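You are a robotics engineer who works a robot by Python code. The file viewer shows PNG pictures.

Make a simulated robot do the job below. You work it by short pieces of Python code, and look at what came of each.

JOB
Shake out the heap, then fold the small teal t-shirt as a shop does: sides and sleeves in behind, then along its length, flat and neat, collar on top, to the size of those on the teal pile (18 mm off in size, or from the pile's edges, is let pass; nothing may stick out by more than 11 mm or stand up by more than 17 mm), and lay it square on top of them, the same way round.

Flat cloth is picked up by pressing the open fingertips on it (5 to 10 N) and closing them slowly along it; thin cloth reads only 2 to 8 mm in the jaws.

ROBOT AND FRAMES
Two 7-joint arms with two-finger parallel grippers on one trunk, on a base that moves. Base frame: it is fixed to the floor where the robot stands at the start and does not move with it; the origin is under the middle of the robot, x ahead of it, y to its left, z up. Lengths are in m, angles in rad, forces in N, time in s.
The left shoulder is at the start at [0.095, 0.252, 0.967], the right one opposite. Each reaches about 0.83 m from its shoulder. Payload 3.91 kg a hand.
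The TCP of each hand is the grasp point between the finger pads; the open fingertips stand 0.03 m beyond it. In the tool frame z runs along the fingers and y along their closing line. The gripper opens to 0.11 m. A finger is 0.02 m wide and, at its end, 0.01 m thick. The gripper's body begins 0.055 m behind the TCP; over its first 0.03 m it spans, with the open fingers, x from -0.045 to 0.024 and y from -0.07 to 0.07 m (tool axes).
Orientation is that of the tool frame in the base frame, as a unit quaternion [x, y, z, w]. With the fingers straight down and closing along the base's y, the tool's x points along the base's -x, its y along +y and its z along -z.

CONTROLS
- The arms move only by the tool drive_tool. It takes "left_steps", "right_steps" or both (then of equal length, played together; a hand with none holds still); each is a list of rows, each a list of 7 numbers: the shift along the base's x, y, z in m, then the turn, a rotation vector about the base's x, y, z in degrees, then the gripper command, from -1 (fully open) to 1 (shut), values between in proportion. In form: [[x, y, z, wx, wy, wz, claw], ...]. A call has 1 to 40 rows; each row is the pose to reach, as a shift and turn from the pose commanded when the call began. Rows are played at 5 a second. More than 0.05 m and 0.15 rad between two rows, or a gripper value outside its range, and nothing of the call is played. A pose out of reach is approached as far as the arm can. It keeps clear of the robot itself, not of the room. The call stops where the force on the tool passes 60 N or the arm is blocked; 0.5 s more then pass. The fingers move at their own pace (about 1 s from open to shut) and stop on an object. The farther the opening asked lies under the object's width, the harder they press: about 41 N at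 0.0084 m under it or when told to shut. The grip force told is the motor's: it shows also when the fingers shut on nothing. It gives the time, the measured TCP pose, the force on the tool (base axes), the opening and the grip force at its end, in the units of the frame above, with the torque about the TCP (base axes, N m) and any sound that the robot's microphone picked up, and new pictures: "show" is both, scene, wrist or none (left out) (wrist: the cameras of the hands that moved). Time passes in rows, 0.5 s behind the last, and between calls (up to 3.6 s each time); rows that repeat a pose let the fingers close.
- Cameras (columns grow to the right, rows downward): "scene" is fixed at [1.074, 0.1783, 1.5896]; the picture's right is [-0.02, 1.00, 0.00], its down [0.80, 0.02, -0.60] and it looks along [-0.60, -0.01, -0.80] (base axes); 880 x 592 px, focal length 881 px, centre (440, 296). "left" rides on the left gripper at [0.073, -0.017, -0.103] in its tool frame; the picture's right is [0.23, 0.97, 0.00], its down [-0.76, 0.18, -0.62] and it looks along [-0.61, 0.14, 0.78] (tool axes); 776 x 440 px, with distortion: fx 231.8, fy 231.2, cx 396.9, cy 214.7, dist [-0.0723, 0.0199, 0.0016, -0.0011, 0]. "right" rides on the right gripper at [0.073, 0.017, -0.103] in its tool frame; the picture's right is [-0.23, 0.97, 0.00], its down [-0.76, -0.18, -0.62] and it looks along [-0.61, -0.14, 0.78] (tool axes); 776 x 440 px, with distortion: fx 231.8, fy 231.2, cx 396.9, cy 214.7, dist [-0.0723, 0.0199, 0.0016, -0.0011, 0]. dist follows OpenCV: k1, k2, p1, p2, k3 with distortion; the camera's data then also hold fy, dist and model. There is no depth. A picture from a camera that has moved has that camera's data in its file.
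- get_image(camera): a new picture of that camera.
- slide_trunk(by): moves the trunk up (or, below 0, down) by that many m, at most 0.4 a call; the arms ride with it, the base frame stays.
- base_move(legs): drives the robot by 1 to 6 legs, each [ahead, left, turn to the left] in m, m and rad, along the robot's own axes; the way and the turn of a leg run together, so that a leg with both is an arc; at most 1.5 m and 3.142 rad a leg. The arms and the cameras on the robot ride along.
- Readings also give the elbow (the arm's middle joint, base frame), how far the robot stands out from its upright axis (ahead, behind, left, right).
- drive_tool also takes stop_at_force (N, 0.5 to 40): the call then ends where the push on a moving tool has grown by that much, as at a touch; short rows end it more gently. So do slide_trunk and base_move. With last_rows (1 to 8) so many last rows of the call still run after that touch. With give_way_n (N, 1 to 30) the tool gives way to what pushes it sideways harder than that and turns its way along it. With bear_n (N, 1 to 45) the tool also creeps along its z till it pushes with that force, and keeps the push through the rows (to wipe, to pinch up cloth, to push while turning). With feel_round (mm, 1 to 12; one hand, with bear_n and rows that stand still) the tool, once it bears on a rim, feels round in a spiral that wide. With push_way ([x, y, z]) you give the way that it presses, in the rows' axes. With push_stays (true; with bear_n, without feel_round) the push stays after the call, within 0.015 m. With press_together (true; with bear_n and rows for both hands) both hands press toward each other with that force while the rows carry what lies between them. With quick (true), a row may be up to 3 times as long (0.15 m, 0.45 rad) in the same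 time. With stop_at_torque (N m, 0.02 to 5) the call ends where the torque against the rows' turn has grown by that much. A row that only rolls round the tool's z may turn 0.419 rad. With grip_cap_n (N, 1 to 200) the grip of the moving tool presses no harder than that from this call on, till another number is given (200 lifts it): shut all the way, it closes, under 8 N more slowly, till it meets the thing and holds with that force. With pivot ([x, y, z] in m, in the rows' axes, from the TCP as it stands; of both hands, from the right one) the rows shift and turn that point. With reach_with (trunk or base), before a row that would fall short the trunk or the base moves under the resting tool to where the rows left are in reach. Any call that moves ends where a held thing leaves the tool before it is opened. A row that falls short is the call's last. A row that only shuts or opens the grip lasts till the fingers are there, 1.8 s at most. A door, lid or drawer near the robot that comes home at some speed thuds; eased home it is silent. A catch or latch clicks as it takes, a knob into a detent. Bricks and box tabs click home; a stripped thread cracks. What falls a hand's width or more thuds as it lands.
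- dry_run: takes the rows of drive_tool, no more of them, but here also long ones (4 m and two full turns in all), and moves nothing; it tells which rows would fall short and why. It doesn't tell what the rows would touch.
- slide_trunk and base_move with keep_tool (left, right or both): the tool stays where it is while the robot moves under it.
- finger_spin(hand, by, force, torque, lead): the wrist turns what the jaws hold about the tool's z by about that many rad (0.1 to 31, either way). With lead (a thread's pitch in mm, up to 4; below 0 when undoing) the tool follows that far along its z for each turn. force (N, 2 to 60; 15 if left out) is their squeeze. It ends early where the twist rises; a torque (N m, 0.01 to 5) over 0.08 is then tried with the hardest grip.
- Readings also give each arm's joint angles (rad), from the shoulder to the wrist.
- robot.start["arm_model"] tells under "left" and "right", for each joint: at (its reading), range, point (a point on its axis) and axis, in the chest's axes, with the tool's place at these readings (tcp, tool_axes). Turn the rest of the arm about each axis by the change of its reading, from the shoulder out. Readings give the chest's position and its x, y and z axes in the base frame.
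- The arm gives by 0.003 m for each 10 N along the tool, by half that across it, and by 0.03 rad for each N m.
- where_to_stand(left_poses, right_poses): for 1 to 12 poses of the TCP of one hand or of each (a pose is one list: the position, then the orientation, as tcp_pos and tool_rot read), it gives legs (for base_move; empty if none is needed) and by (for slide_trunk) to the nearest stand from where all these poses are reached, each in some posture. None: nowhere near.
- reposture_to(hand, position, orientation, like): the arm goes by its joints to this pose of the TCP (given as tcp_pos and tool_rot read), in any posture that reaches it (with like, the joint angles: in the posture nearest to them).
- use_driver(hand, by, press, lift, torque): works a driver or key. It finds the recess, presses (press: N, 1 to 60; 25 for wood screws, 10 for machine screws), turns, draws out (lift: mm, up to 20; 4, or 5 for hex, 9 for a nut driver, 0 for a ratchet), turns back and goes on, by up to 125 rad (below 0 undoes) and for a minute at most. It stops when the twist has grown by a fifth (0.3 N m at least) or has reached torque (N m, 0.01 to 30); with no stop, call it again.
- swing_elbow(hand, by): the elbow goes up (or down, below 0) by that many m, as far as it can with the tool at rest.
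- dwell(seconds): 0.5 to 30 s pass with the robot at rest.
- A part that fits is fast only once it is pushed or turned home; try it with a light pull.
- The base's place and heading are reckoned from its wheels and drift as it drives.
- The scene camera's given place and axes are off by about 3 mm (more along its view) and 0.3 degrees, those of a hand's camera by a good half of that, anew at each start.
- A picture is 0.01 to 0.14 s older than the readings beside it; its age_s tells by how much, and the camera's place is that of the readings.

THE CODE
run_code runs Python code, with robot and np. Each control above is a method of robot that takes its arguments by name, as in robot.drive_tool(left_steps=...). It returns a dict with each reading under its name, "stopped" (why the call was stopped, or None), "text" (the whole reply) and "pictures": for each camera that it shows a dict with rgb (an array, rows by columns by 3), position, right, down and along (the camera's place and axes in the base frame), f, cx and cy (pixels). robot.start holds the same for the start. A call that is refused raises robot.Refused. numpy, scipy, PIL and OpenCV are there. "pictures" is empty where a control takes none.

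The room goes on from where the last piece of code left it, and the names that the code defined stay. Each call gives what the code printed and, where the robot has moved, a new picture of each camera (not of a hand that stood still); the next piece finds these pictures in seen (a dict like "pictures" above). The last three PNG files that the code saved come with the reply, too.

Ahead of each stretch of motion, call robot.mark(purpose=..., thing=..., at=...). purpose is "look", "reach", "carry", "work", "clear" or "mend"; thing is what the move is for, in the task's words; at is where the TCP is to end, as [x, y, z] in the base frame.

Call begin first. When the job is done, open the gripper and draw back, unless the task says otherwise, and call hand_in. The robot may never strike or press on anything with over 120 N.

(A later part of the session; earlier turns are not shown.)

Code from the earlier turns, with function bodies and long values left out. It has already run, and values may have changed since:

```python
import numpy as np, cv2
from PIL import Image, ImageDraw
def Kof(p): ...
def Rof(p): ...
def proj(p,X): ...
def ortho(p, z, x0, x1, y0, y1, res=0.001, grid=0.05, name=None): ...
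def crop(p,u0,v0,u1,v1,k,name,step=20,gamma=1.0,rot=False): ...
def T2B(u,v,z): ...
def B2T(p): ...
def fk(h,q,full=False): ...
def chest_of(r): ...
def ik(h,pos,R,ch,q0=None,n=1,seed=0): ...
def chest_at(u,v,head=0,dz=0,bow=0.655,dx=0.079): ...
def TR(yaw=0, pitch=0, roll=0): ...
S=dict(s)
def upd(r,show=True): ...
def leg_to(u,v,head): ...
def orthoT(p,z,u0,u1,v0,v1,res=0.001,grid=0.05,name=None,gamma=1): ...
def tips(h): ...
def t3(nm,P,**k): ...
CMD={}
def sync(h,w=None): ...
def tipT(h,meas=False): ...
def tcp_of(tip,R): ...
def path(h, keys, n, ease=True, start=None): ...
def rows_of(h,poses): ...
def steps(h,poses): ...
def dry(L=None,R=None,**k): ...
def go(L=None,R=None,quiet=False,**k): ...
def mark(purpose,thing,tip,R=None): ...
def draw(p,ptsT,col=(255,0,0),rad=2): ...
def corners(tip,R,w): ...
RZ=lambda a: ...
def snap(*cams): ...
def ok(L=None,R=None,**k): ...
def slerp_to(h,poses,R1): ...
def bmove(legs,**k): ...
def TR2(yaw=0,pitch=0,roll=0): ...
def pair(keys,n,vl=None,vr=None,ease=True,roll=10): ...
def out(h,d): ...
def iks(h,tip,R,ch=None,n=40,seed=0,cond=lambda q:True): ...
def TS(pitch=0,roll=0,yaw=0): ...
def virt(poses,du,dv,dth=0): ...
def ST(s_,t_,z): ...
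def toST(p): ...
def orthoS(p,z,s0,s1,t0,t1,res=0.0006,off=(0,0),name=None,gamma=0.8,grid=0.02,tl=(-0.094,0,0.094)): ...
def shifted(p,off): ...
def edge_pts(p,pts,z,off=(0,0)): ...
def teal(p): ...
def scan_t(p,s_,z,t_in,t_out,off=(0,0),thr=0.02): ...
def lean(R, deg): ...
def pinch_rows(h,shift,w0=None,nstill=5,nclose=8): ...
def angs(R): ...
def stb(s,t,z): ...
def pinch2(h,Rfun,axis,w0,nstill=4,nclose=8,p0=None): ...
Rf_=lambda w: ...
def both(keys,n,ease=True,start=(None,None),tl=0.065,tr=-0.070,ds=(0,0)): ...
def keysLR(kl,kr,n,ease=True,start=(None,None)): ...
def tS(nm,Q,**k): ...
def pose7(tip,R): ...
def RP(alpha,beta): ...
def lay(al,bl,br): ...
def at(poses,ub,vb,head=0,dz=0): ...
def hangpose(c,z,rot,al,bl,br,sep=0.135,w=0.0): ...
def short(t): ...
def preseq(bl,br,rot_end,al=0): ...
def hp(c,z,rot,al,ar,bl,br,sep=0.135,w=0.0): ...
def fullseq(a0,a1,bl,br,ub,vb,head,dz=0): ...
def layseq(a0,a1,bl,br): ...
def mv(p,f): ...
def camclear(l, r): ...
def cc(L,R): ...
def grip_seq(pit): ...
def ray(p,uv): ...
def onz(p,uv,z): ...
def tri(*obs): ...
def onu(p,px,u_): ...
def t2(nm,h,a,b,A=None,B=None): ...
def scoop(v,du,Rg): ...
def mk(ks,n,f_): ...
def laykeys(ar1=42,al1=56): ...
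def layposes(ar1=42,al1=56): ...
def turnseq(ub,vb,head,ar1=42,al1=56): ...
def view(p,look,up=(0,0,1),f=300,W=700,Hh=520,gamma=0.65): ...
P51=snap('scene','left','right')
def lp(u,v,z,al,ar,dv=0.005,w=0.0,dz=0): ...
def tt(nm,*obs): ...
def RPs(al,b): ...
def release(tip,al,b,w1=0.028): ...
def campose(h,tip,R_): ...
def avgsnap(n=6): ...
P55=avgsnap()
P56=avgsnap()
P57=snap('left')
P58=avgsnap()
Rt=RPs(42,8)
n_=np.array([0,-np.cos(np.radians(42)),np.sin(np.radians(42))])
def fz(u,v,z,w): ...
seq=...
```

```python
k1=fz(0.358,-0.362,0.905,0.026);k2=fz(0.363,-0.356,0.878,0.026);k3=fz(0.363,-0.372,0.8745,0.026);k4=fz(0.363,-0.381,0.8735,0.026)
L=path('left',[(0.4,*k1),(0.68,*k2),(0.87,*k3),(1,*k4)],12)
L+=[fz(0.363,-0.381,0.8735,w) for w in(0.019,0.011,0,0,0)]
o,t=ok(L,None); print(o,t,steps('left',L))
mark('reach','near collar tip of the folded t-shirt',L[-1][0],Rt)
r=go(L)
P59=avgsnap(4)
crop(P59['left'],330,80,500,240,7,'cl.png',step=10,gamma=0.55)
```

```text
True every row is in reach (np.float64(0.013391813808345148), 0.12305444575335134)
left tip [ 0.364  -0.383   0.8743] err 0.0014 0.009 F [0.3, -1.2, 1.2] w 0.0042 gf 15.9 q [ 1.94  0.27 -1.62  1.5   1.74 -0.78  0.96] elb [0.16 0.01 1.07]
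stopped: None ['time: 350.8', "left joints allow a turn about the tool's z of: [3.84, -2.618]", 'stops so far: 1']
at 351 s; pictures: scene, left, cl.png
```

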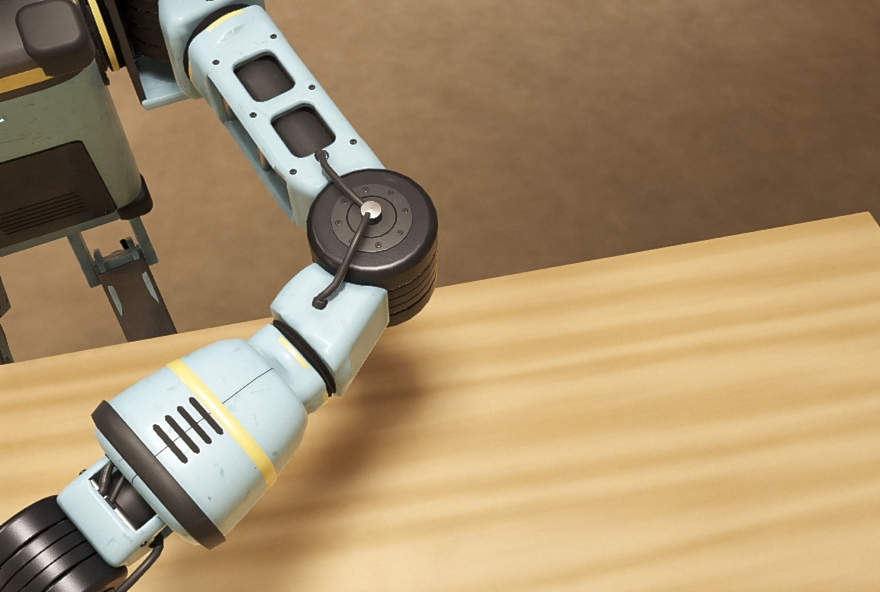

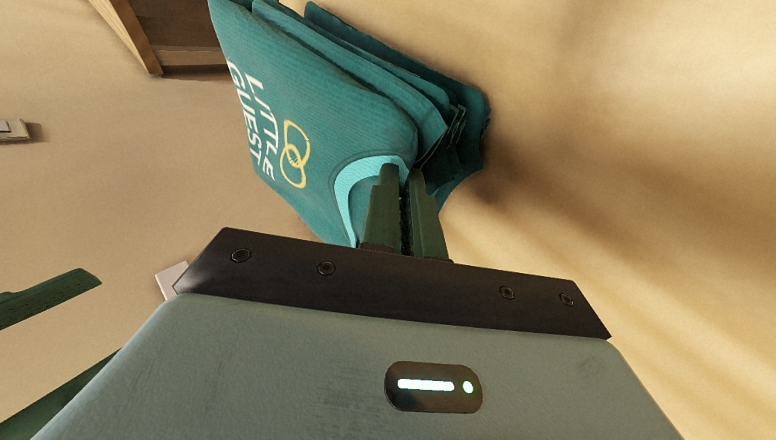

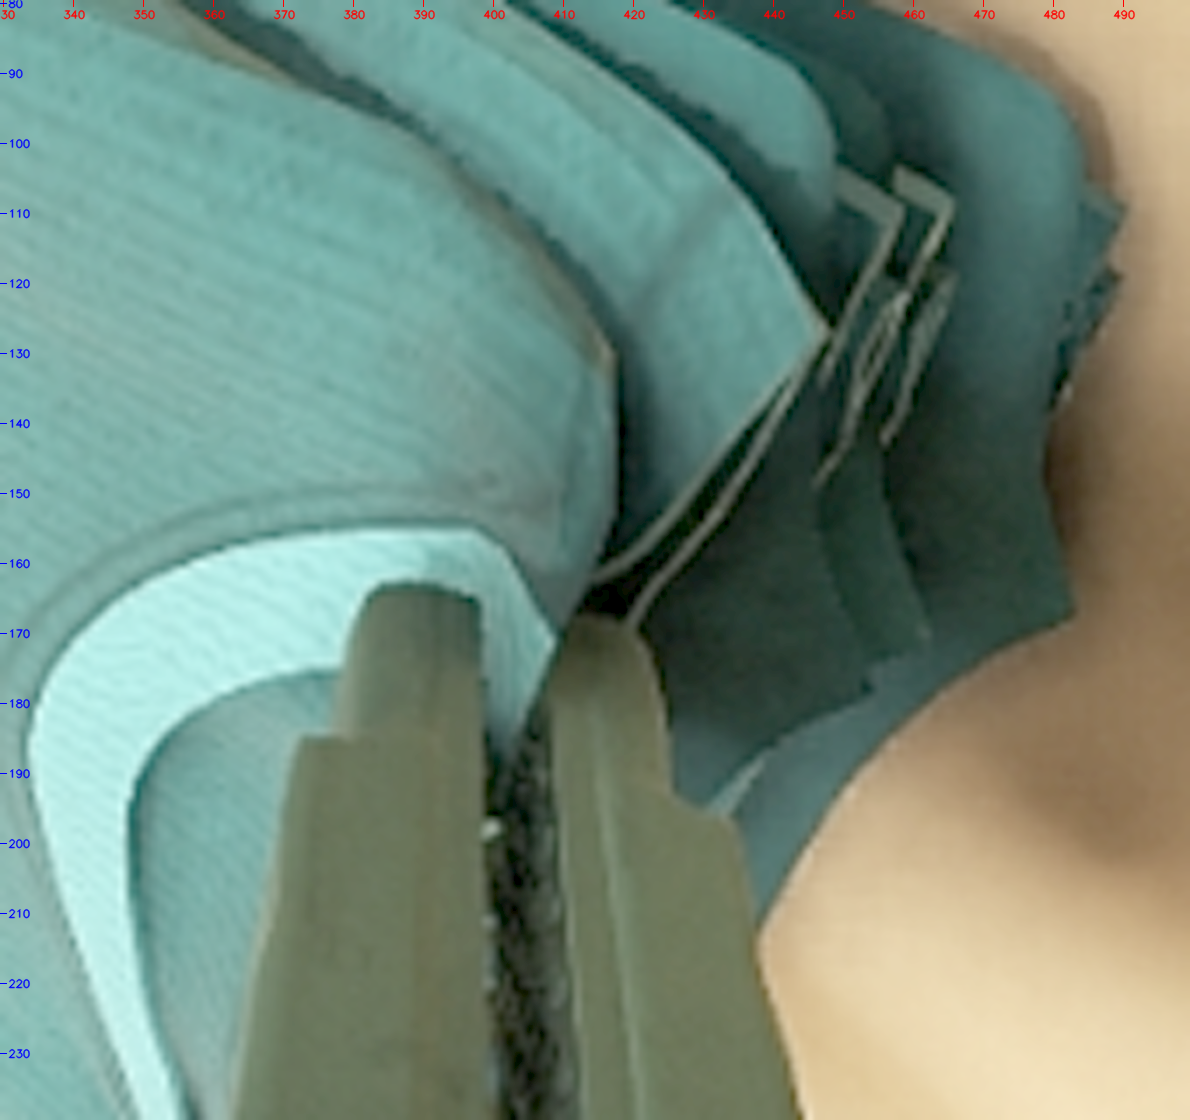

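```python
L=path('left',[(0.4,(0.362,-0.382,0.894),Rt,0),(1,(0.353,-0.366,0.896),Rt,0)],7)
mark('work','near shoulder of the folded t-shirt: draw it over the hem',L[-1][0],Rt)
r=go(L)
P60=avgsnap(4)
crop(P60['left'],330,80,520,250,6,'cl.png',step=10,gamma=0.55)
a=orthoT(P55['right'],0.885,0.37,0.54,-0.64,-0.33,res=0.0003,grid=0.02,gamma=0.7)
b=orthoT(P60['right'],0.885,0.37,0.54,-0.64,-0.33,res=0.0003,grid=0.02,gamma=0.7)
Image.fromarray(np.vstack([a,b])).save('o.png')
```

```text
left tip [ 0.354  -0.3663  0.8952] err 0.0013 0.010 F [0.5, 0.0, -0.1] w 0.0038 gf 15.1 q [ 1.98  0.33 -1.62  1.58  1.76 -0.8   0.99] elb [0.15 0.03 1.08]
stopped: None ['time: 352.8', "left joints allow a turn about the tool's z of: [4.014, -2.618]", 'stops so far: 1']
at 353 s; pictures: scene, left, cl.png, o.png
```

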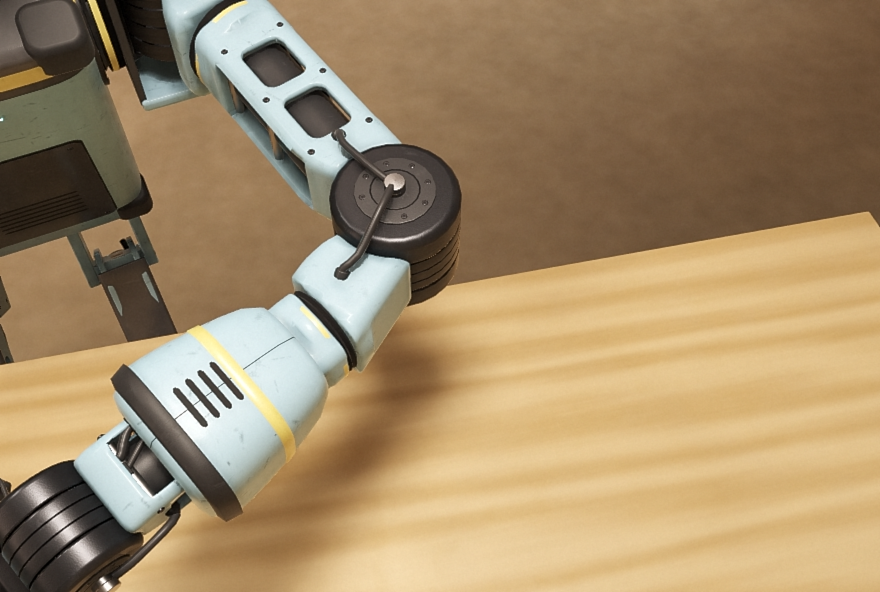

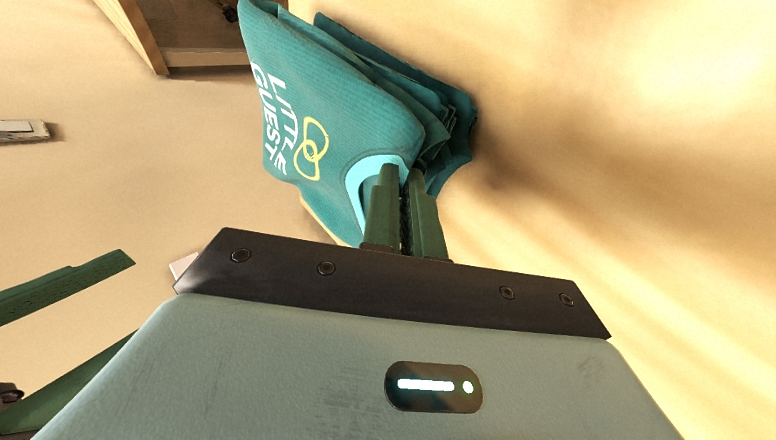

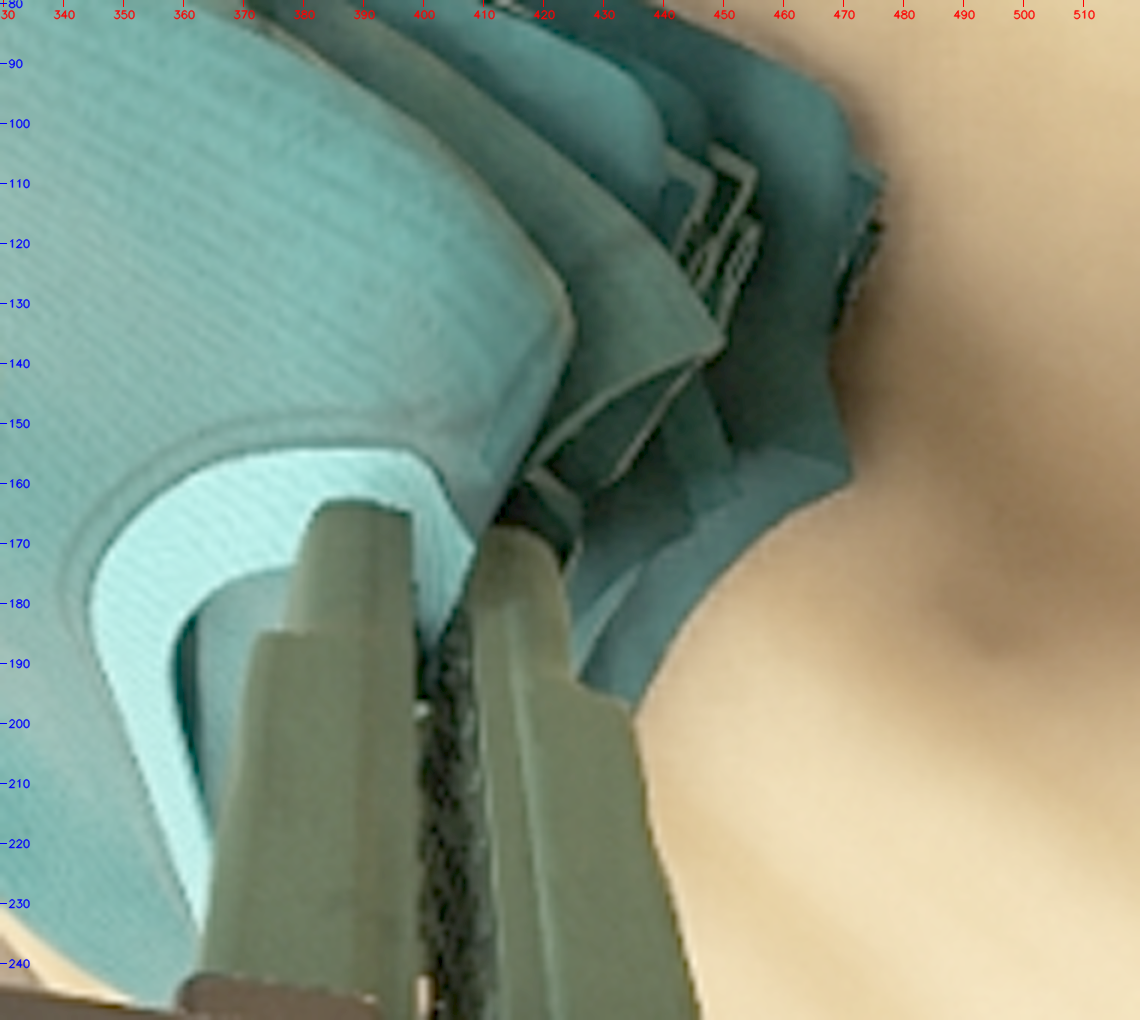

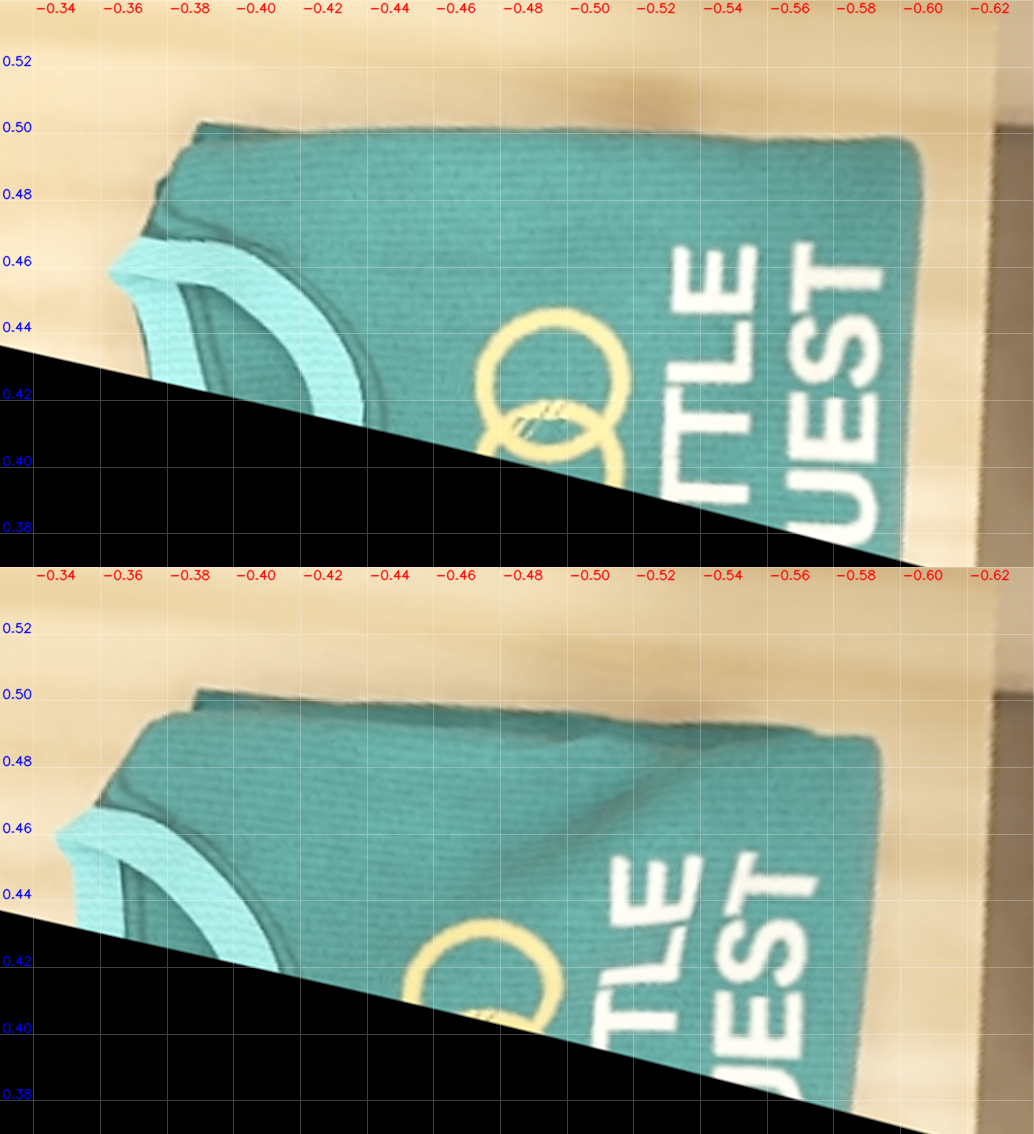

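```python
for nm,P_,pts in(('P59',P59,(('hem',(448,127)),('sh',(417,130)),('pile neck top',(454,178)),('pile neck low',(483,167)))),('P60',P60,(('hem',(450,137)),('sh',(424.5,131)),('pile neck top',(445,167)),('pile neck low',(471.5,159))))):
    for n2,px in pts: print(nm,n2,[B2T(onz(P_['left'],px,z)).round(4).tolist() for z in((0.853,0.815) if 'pile' in n2 else (0.86,0.87,0.88))])
tt('pile neck low',(P59['left'],(483,167)),(P60['left'],(471.5,159)))
ims=[(255*(P_['left']['rgb'][:260,180:520]/255.)**0.6).astype(np.uint8) for P_ in(P59,P60)]
Image.fromarray(np.hstack(ims)).resize((1700,650),Image.LANCZOS).save('cl.png')
crop(P60['right'],280,0,570,130,5,'cr.png',step=10,gamma=0.7)
print(P60['right']['position'],P55['right']['position'],[B2T(P_['left']['position']) for P_ in(P59,P60)])
```

```text
P59 hem [[0.3238, -0.3696, 0.86], [0.3195, -0.3649, 0.87], [0.3151, -0.3602, 0.88]]
P59 sh [[0.3355, -0.3886, 0.86], [0.3302, -0.3823, 0.87], [0.3248, -0.3759, 0.88]]
P59 pile neck top [[0.3535, -0.3557, 0.853], [0.3782, -0.3684, 0.815]]
P59 pile neck low [[0.3364, -0.343, 0.853], [0.3558, -0.3519, 0.815]]
P60 hem [[0.3282, -0.3589, 0.86], [0.3235, -0.3545, 0.87], [0.3188, -0.35, 0.88]]
P60 sh [[0.3343, -0.379, 0.86], [0.3292, -0.3731, 0.87], [0.324, -0.3673, 0.88]]
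P60 pile neck top [[0.3538, -0.3563, 0.853], [0.3776, -0.3716, 0.815]]
P60 pile neck low [[0.3368, -0.3409, 0.853], [0.3562, -0.3522, 0.815]]
pile neck low [ 0.3539 -0.3509  0.8191] [0.0002, 0.0002]
[ 1.0256 -0.2782  1.1887] [ 1.0254 -0.2775  1.189 ] [array([ 0.2729, -0.3142,  0.9771]), array([ 0.2629, -0.2979,  0.9981])]
at 353 s; pictures: cl.png, cr.png
```

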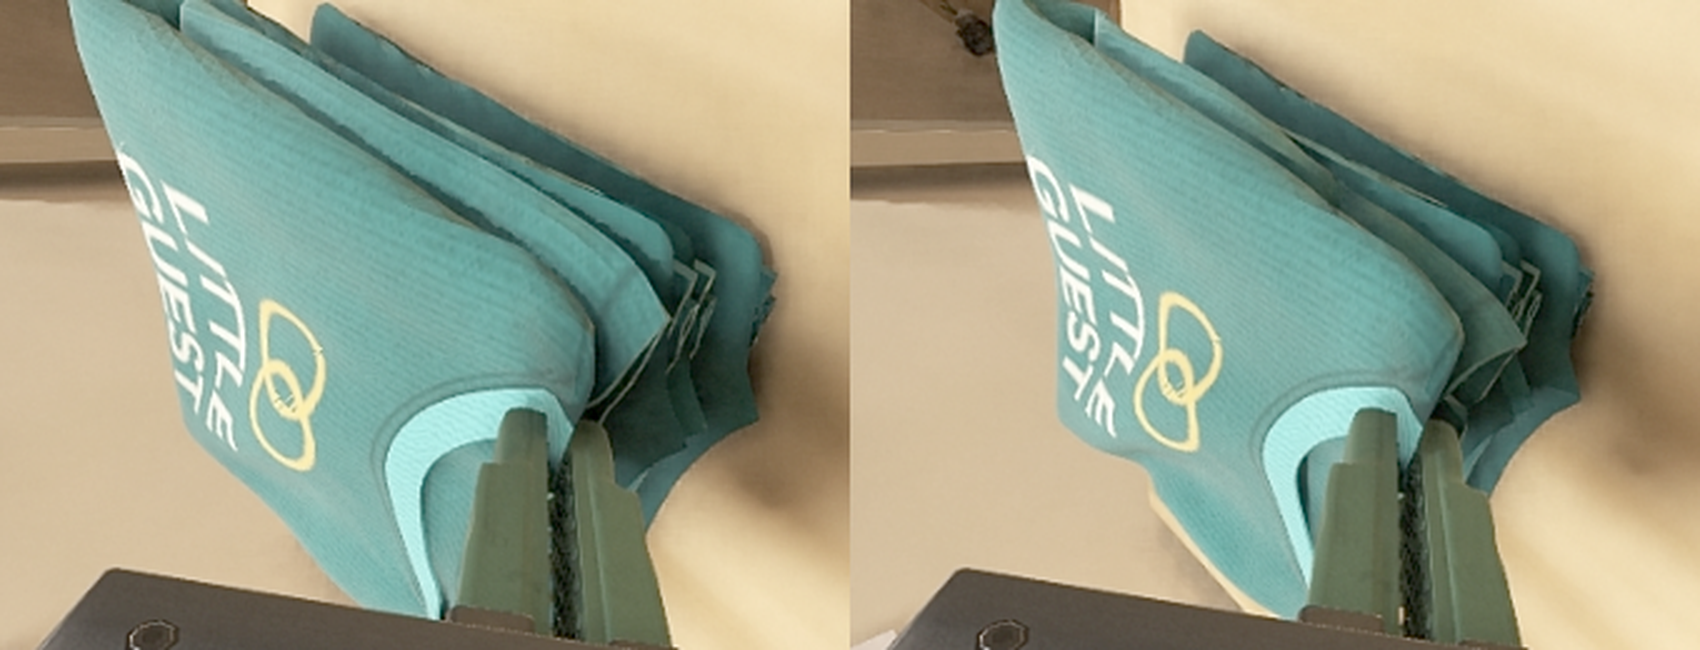

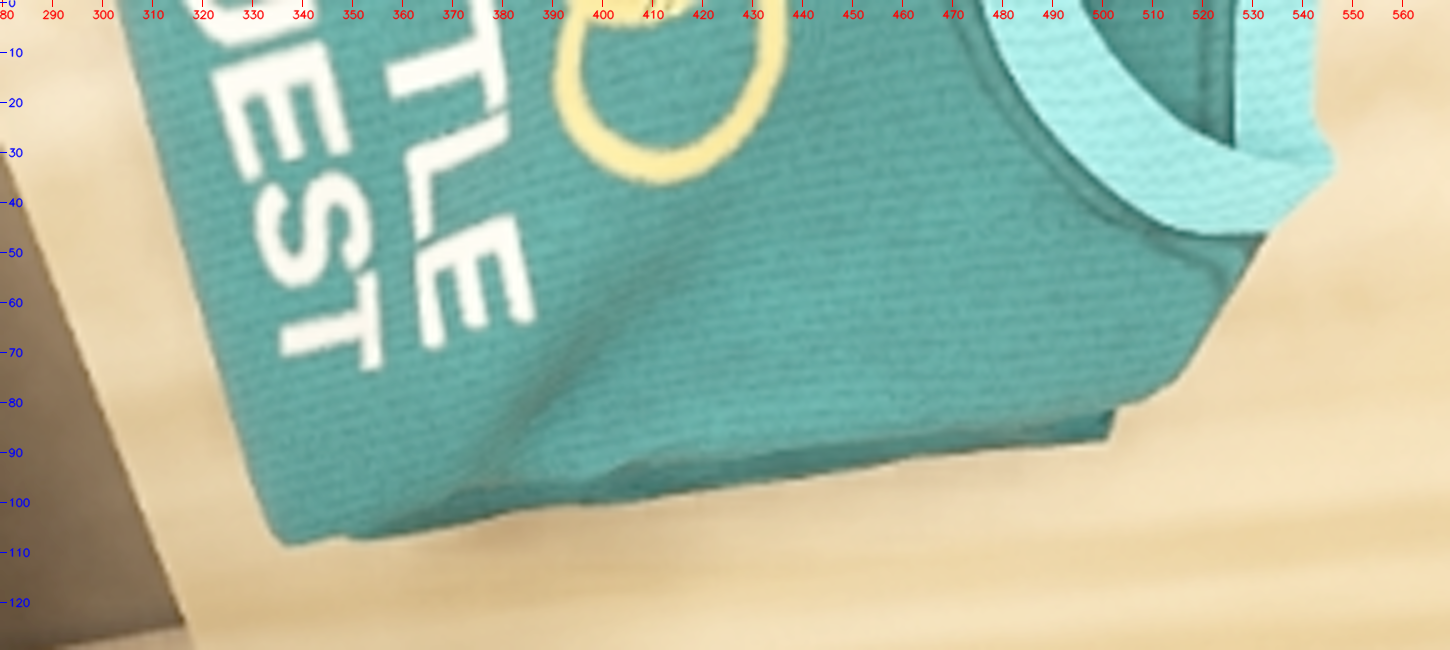

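```python
L=path('left',[(1,(0.356,-0.366,0.879),Rt,0)],3)
F0=np.array([0.356,-0.3645,0.878])
L+=[fz(*F0,0.014),fz(*F0,0.022)]
L+=path('left',[(0.55,*fz(0.355,-0.34,0.881,0.024)),(1,*fz(0.352,-0.335,0.905,0.026))],6,start=L[-1])
o,t=ok(L,None); print(o,t,steps('left',L))
mark('clear','near collar tip of the folded t-shirt',L[-1][0],Rt)
r=go(L)
P61=avgsnap(4)
Image.fromarray((255*(P61['left']['rgb'][:260,180:520]/255.)**0.6).astype(np.uint8)).resize((1360,1040),Image.LANCZOS).save('cl.png')
a=orthoT(P61['left'],0.875,0.28,0.54,-0.64,-0.32,res=0.0004,grid=0.02,gamma=0.6)
b=orthoT(P61['right'],0.885,0.28,0.54,-0.64,-0.32,res=0.0004,grid=0.02,gamma=0.7)
Image.fromarray(np.hstack([a,b])).save('o.png')
```

```text
True every row is in reach (np.float64(0.011205549112233855), 0.0)
left tip [ 0.3525 -0.345   0.9136] err 0.0008 0.010 F [0.4, 0.5, 0.1] w 0.0251 gf 0.0 q [ 2.    0.39 -1.59  1.62  1.79 -0.84  0.97] elb [0.14 0.05 1.09]
stopped: None ['time: 355.6', "left joints allow a turn about the tool's z of: [4.014, -2.618]", 'stops so far: 1']
at 356 s; pictures: scene, left, cl.png, o.png
```

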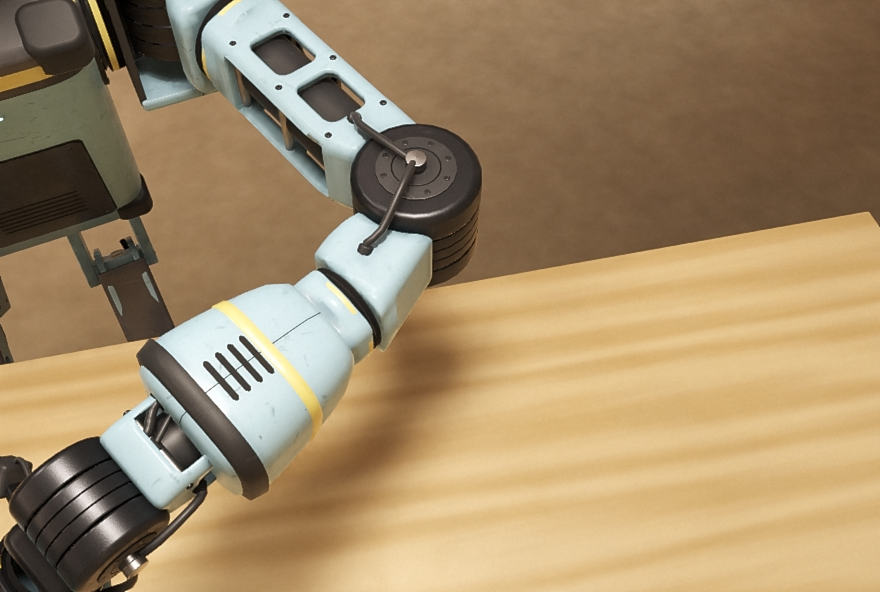

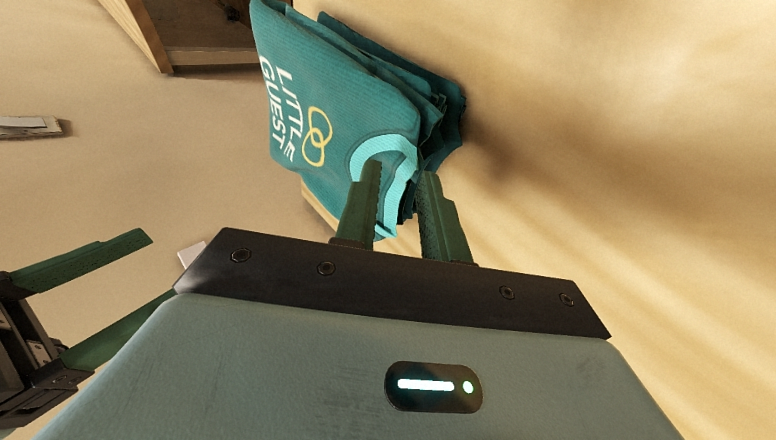

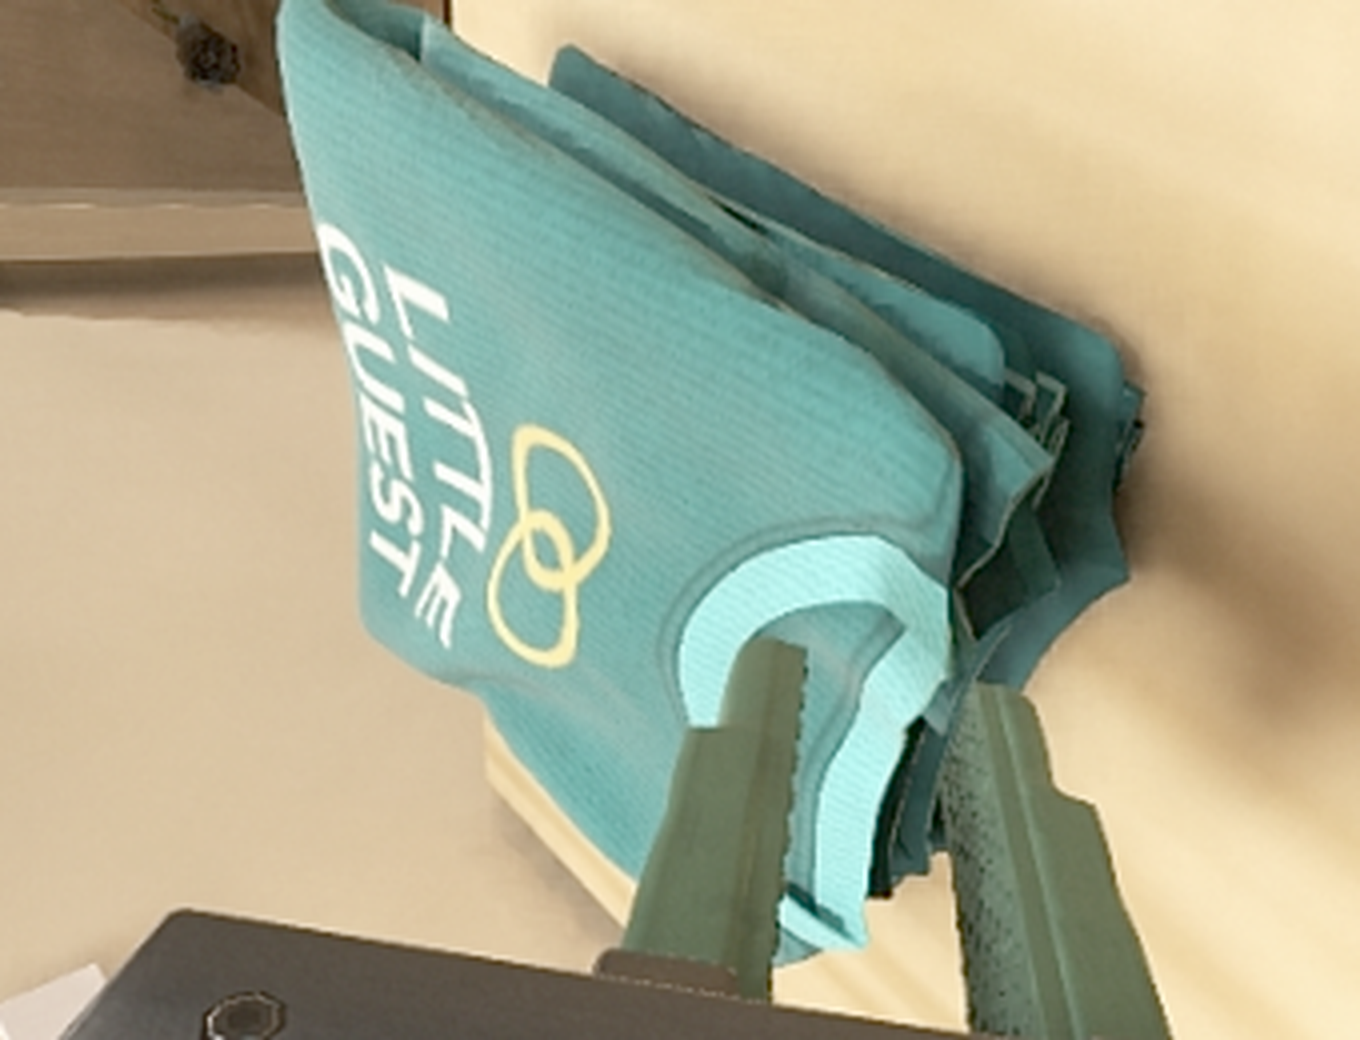

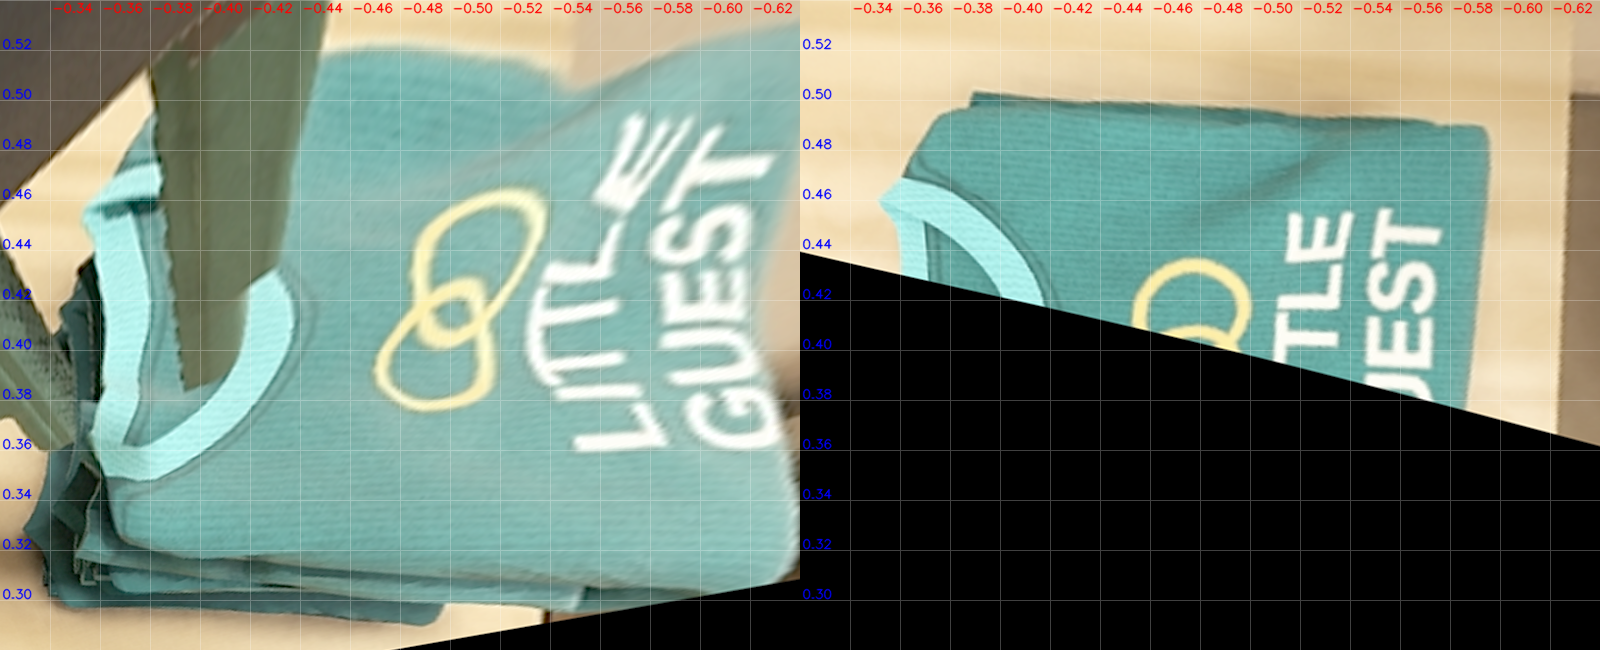

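```python
crop(P61['left'],240,0,350,190,6,'cl.png',step=10,gamma=0.6)
crop(P61['right'],280,0,570,130,5,'cr.png',step=10,gamma=0.7)
crop(P61['left'],360,70,480,250,6,'cl2.png',step=10,gamma=0.55)
```

```text
at 356 s; pictures: cl.png, cr.png, cl2.png
```

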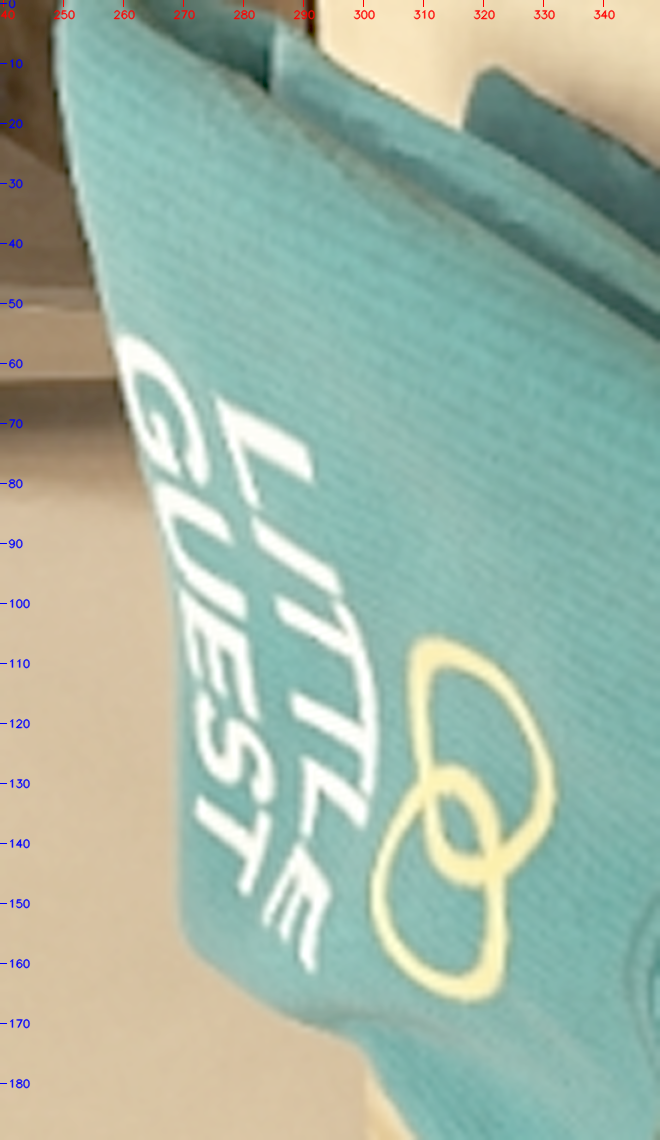

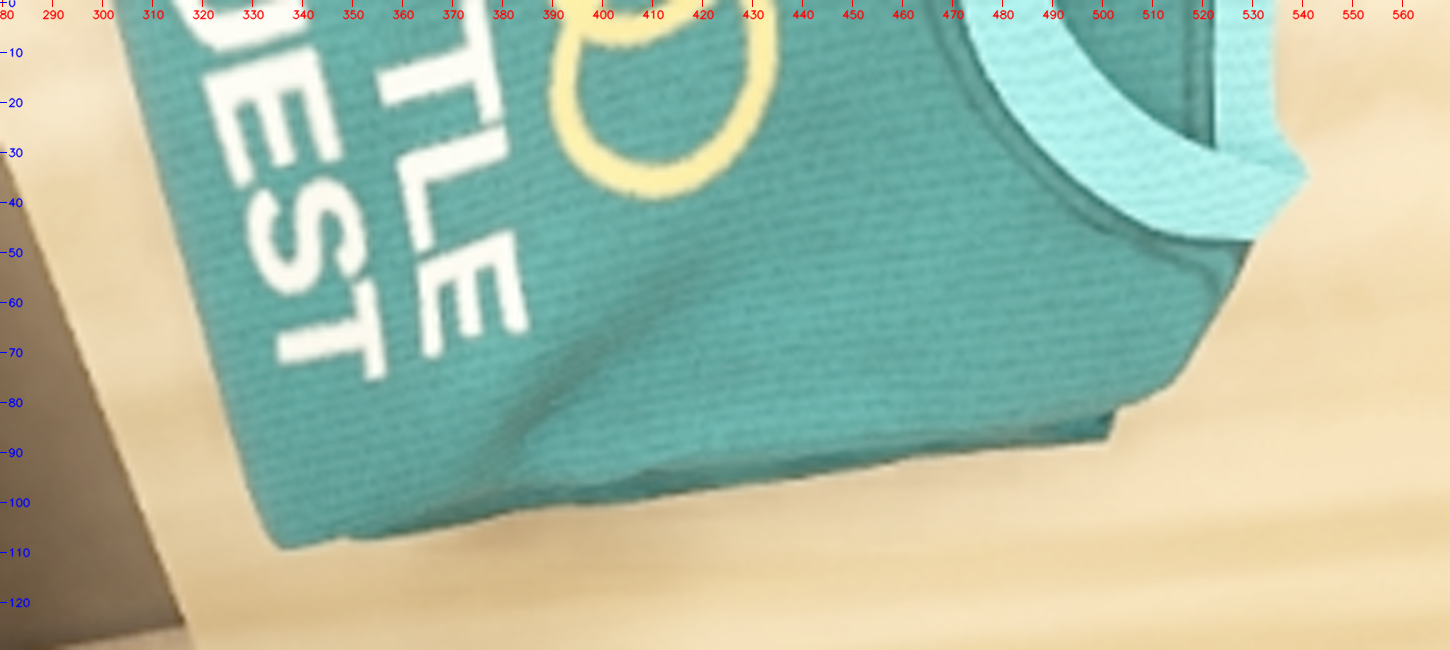

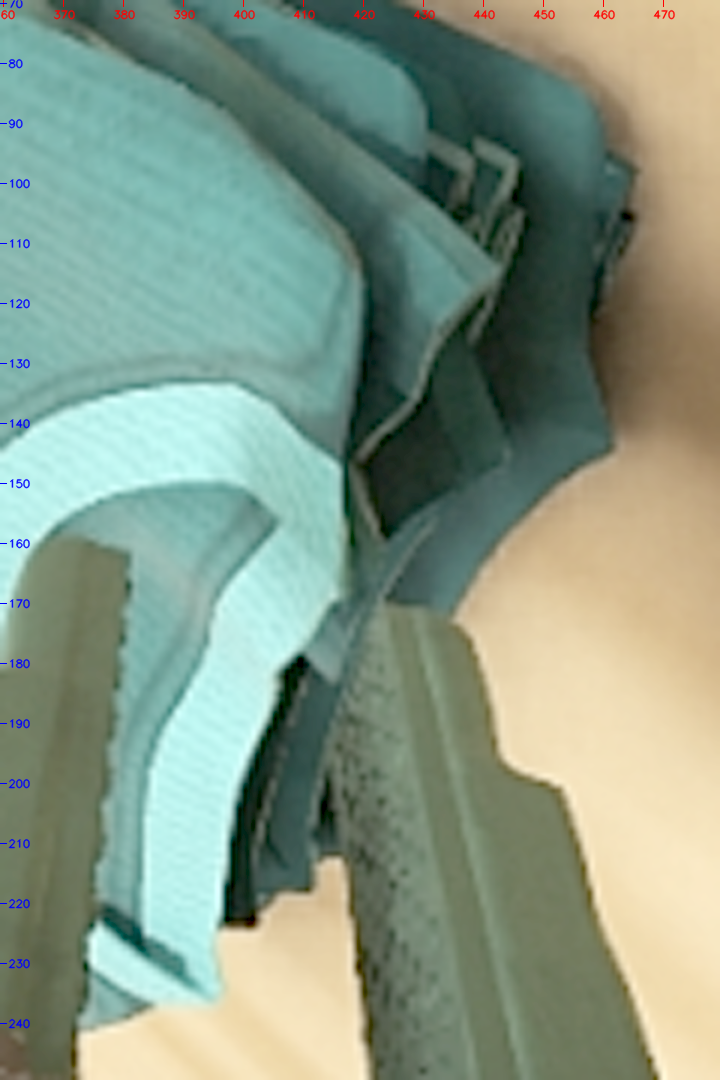

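```python
Lp,Rp=P61['left'],P61['right']
for nm,a,b in(('T foot',(272.5,133.5),(335.5,69)),('T top end',(280.5,148),(354.5,75)),('E top end',(291,161),(383.5,66)),('E low end',(284,153),(366,70.5)),('L2 corner',(291,126),(359,32)),('L2 top',(299.5,136),(380.5,27)),
               ('E corner',(269.5,98.5),(320,15)),('T2 foot',(288.5,116),(355.5,17)),('ring far',(317,166),(410,39)),('far neck tip',(395.5,236),(541,35)),('far fold corner',(271,158),(335,109))):
    tt(nm,(Lp,a),(Rp,b))
for z in(0.862,0.87): print(z,[ (n2,B2T(onz(Lp,px,z))[:2].round(4).tolist()) for n2,px in(('hem',(442.5,114)),('sh',(419,112)),('fold low near',(288,3)),('hem edge',(330,31)),('hem edge',(395,72)))])
print('near neck',B2T(onz(Lp,(417,166),0.88)).round(4))
# pile outline now, carried from its first measure by the shift of its neck tips
print('pile far neck',[B2T(onz(Lp,px,z)).round(4) for px,z in(((402,224),0.856),((411,218),0.838),((416,212),0.82))])
print('pile low fold corner',B2T(onz(Lp,(321,11),0.812)).round(4),B2T(onz(P51['left'],(616,70.5),0.812)).round(4))
```

```text
T foot [ 0.4428 -0.5722  0.896 ] [0.0024, 0.0024]
T top end [ 0.4539 -0.552   0.8968] [0.0022, 0.0022]
E top end [ 0.4519 -0.5159  0.9014] [0.0026, 0.0026]
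E low end [ 0.4522 -0.5366  0.8998] [0.0023, 0.0023]
L2 corner [ 0.416  -0.536   0.8868] [0.0019, 0.0019]
L2 top [ 0.4171 -0.5117  0.8894] [0.0023, 0.0023]
E corner [ 0.3931 -0.5691  0.8947] [0.0012, 0.0012]
T2 foot [ 0.4026 -0.5351  0.889 ] [0.0023, 0.0023]
ring far [ 0.4375 -0.4811  0.8881] [0.0018, 0.0018]
far neck tip [ 0.4588 -0.3512  0.8748] [0.0037, 0.0037]
far fold corner [ 0.4866 -0.5865  0.8997] [0.0007, 0.0007]
0.862 [('hem', [0.3224, -0.3572]), ('sh', [0.3302, -0.3773]), ('fold low near', [0.2977, -0.5695]), ('hem edge', [0.305, -0.4961]), ('hem edge', [0.3117, -0.4094])]
0.87 [('hem', [0.3193, -0.353]), ('sh', [0.3266, -0.3721]), ('fold low near', [0.2959, -0.5544]), ('hem edge', [0.3027, -0.4847]), ('hem edge', [0.3091, -0.4026])]
near neck [ 0.3604 -0.3533  0.88  ]
pile far neck [array([ 0.4553, -0.3609,  0.856 ]), array([ 0.4574, -0.3617,  0.838 ]), array([ 0.4624, -0.3668,  0.82  ])]
pile low fold corner [ 0.303  -0.5861  0.812 ] [ 0.3148 -0.6001  0.812 ]
at 356 s; pictures: none, as the robot has not moved
```

```python
sync('right')
Rs_=TR2(-92,0,0)
R=path('right',[(0.62,(0.408,-0.54,0.945),Rs_,0.092),(1,(0.403,-0.542,0.879),Rs_,0.092)],24)
o,t=ok(None,R); lst=[(tipT('left'),CMD['left'][1],0)]*len(R); print(o,t,steps('right',R),cc(lst,R))
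R=path('right',[(0.72,(0.408,-0.54,0.945),Rs_,0.092),(1,(0.403,-0.542,0.879),Rs_,0.092)],20)
o,t=ok(None,R); print(o,t,steps('right',R),cc(lst,R))
if o and steps('right',R)[1]<0.15:
    mark('reach','fold end of the small teal t-shirt',R[-1][0],Rs_)
    r=go(None,R)
    print(S['right_wrist_torque'])
    P62=avgsnap(3)
    Image.fromarray((255*(P62['left']['rgb'][:260,180:520]/255.)**0.6).astype(np.uint8)).resize((1360,1040),Image.LANCZOS).save('cl.png')
```

```text
True every row is in reach (np.float64(0.013644965196391355), 0.14208920429785937) 0.0974
True every row is in reach (np.float64(0.014502692066710331), 0.1467042293909148) 0.0974
right tip [ 0.4031 -0.5422  0.8792] err 0.0002 0.003 F [0.3, -0.3, 1.6] w 0.0904 gf 0.0 q [ 2.19  0.86 -1.79  1.71 -1.51  1.44 -0.51] elb [ 0.22 -0.79  1.14]
stopped: None ['time: 360.1', "right joints allow a turn about the tool's z of: [3.491, -2.443]", 'stops so far: 1']
[0.02, 0.03, 0.01]
at 360 s; pictures: scene, right, cl.png
```

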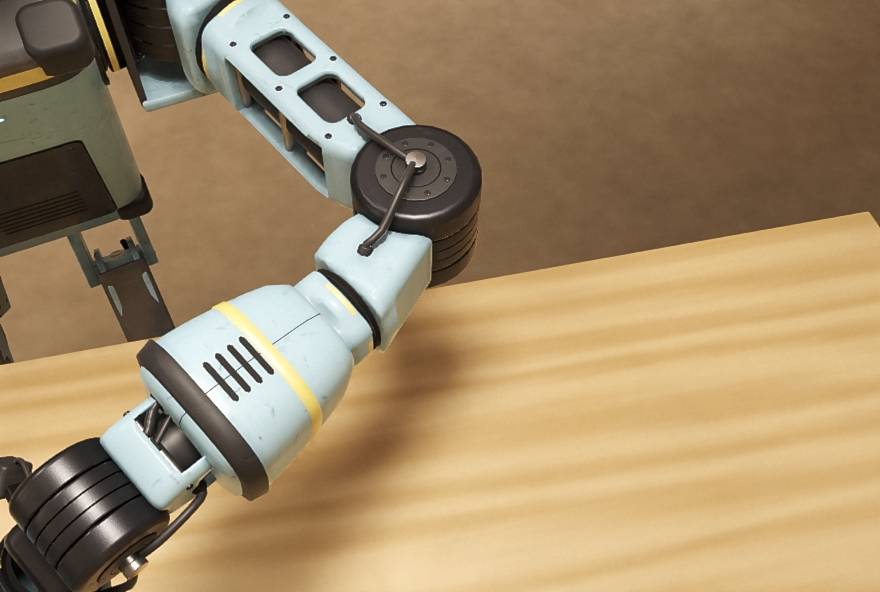

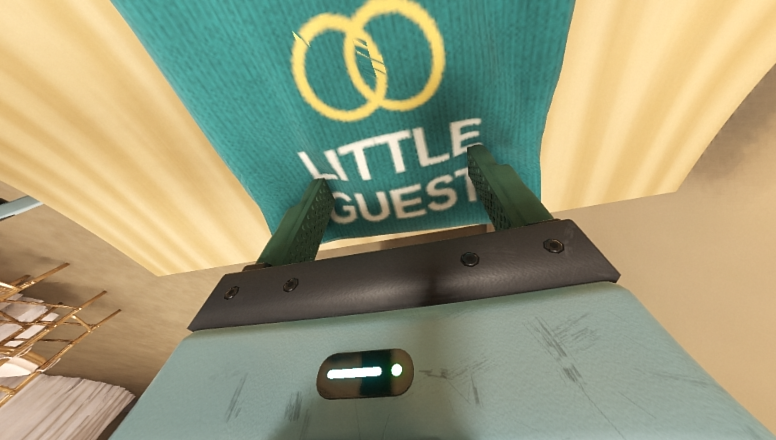

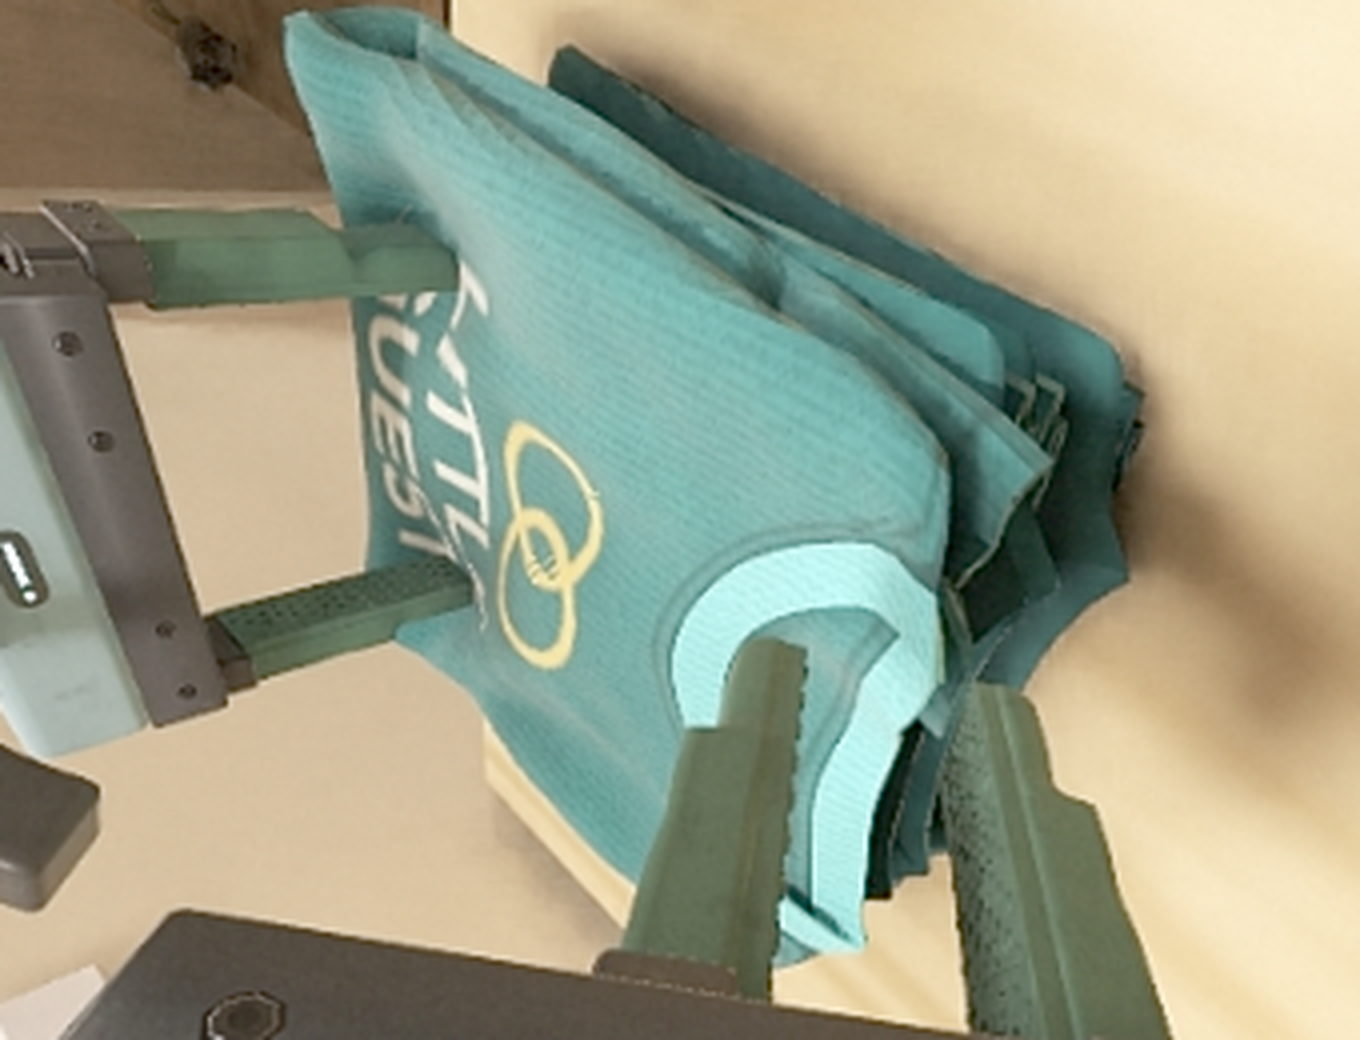

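```python
R=path('right',[(0.2,(0.403,-0.542,0.877),Rs_,0.092),(1,(0.408,-0.554,0.877),Rs_,0.092)],6)
mark('work','small teal t-shirt: slide it square on the teal pile',R[-1][0],Rs_)
r=go(None,R)
P63=avgsnap(3)
ims=[(255*(P_['left']['rgb'][:260,230:480]/255.)**0.6).astype(np.uint8) for P_ in(P62,P63)]
Image.fromarray(np.hstack(ims)).resize((1750,910),Image.LANCZOS).save('cl.png')
```

```text
right tip [ 0.408  -0.5534  0.8777] err 0.0010 0.003 F [-1.2, 0.5, 1.7] w 0.0904 gf 0.1 q [ 2.19  0.88 -1.79  1.69 -1.51  1.44 -0.55] elb [ 0.22 -0.79  1.14]
stopped: None ['time: 361.7', "right joints allow a turn about the tool's z of: [3.491, -2.443]", 'stops so far: 1']
at 362 s; pictures: scene, right, cl.png
```

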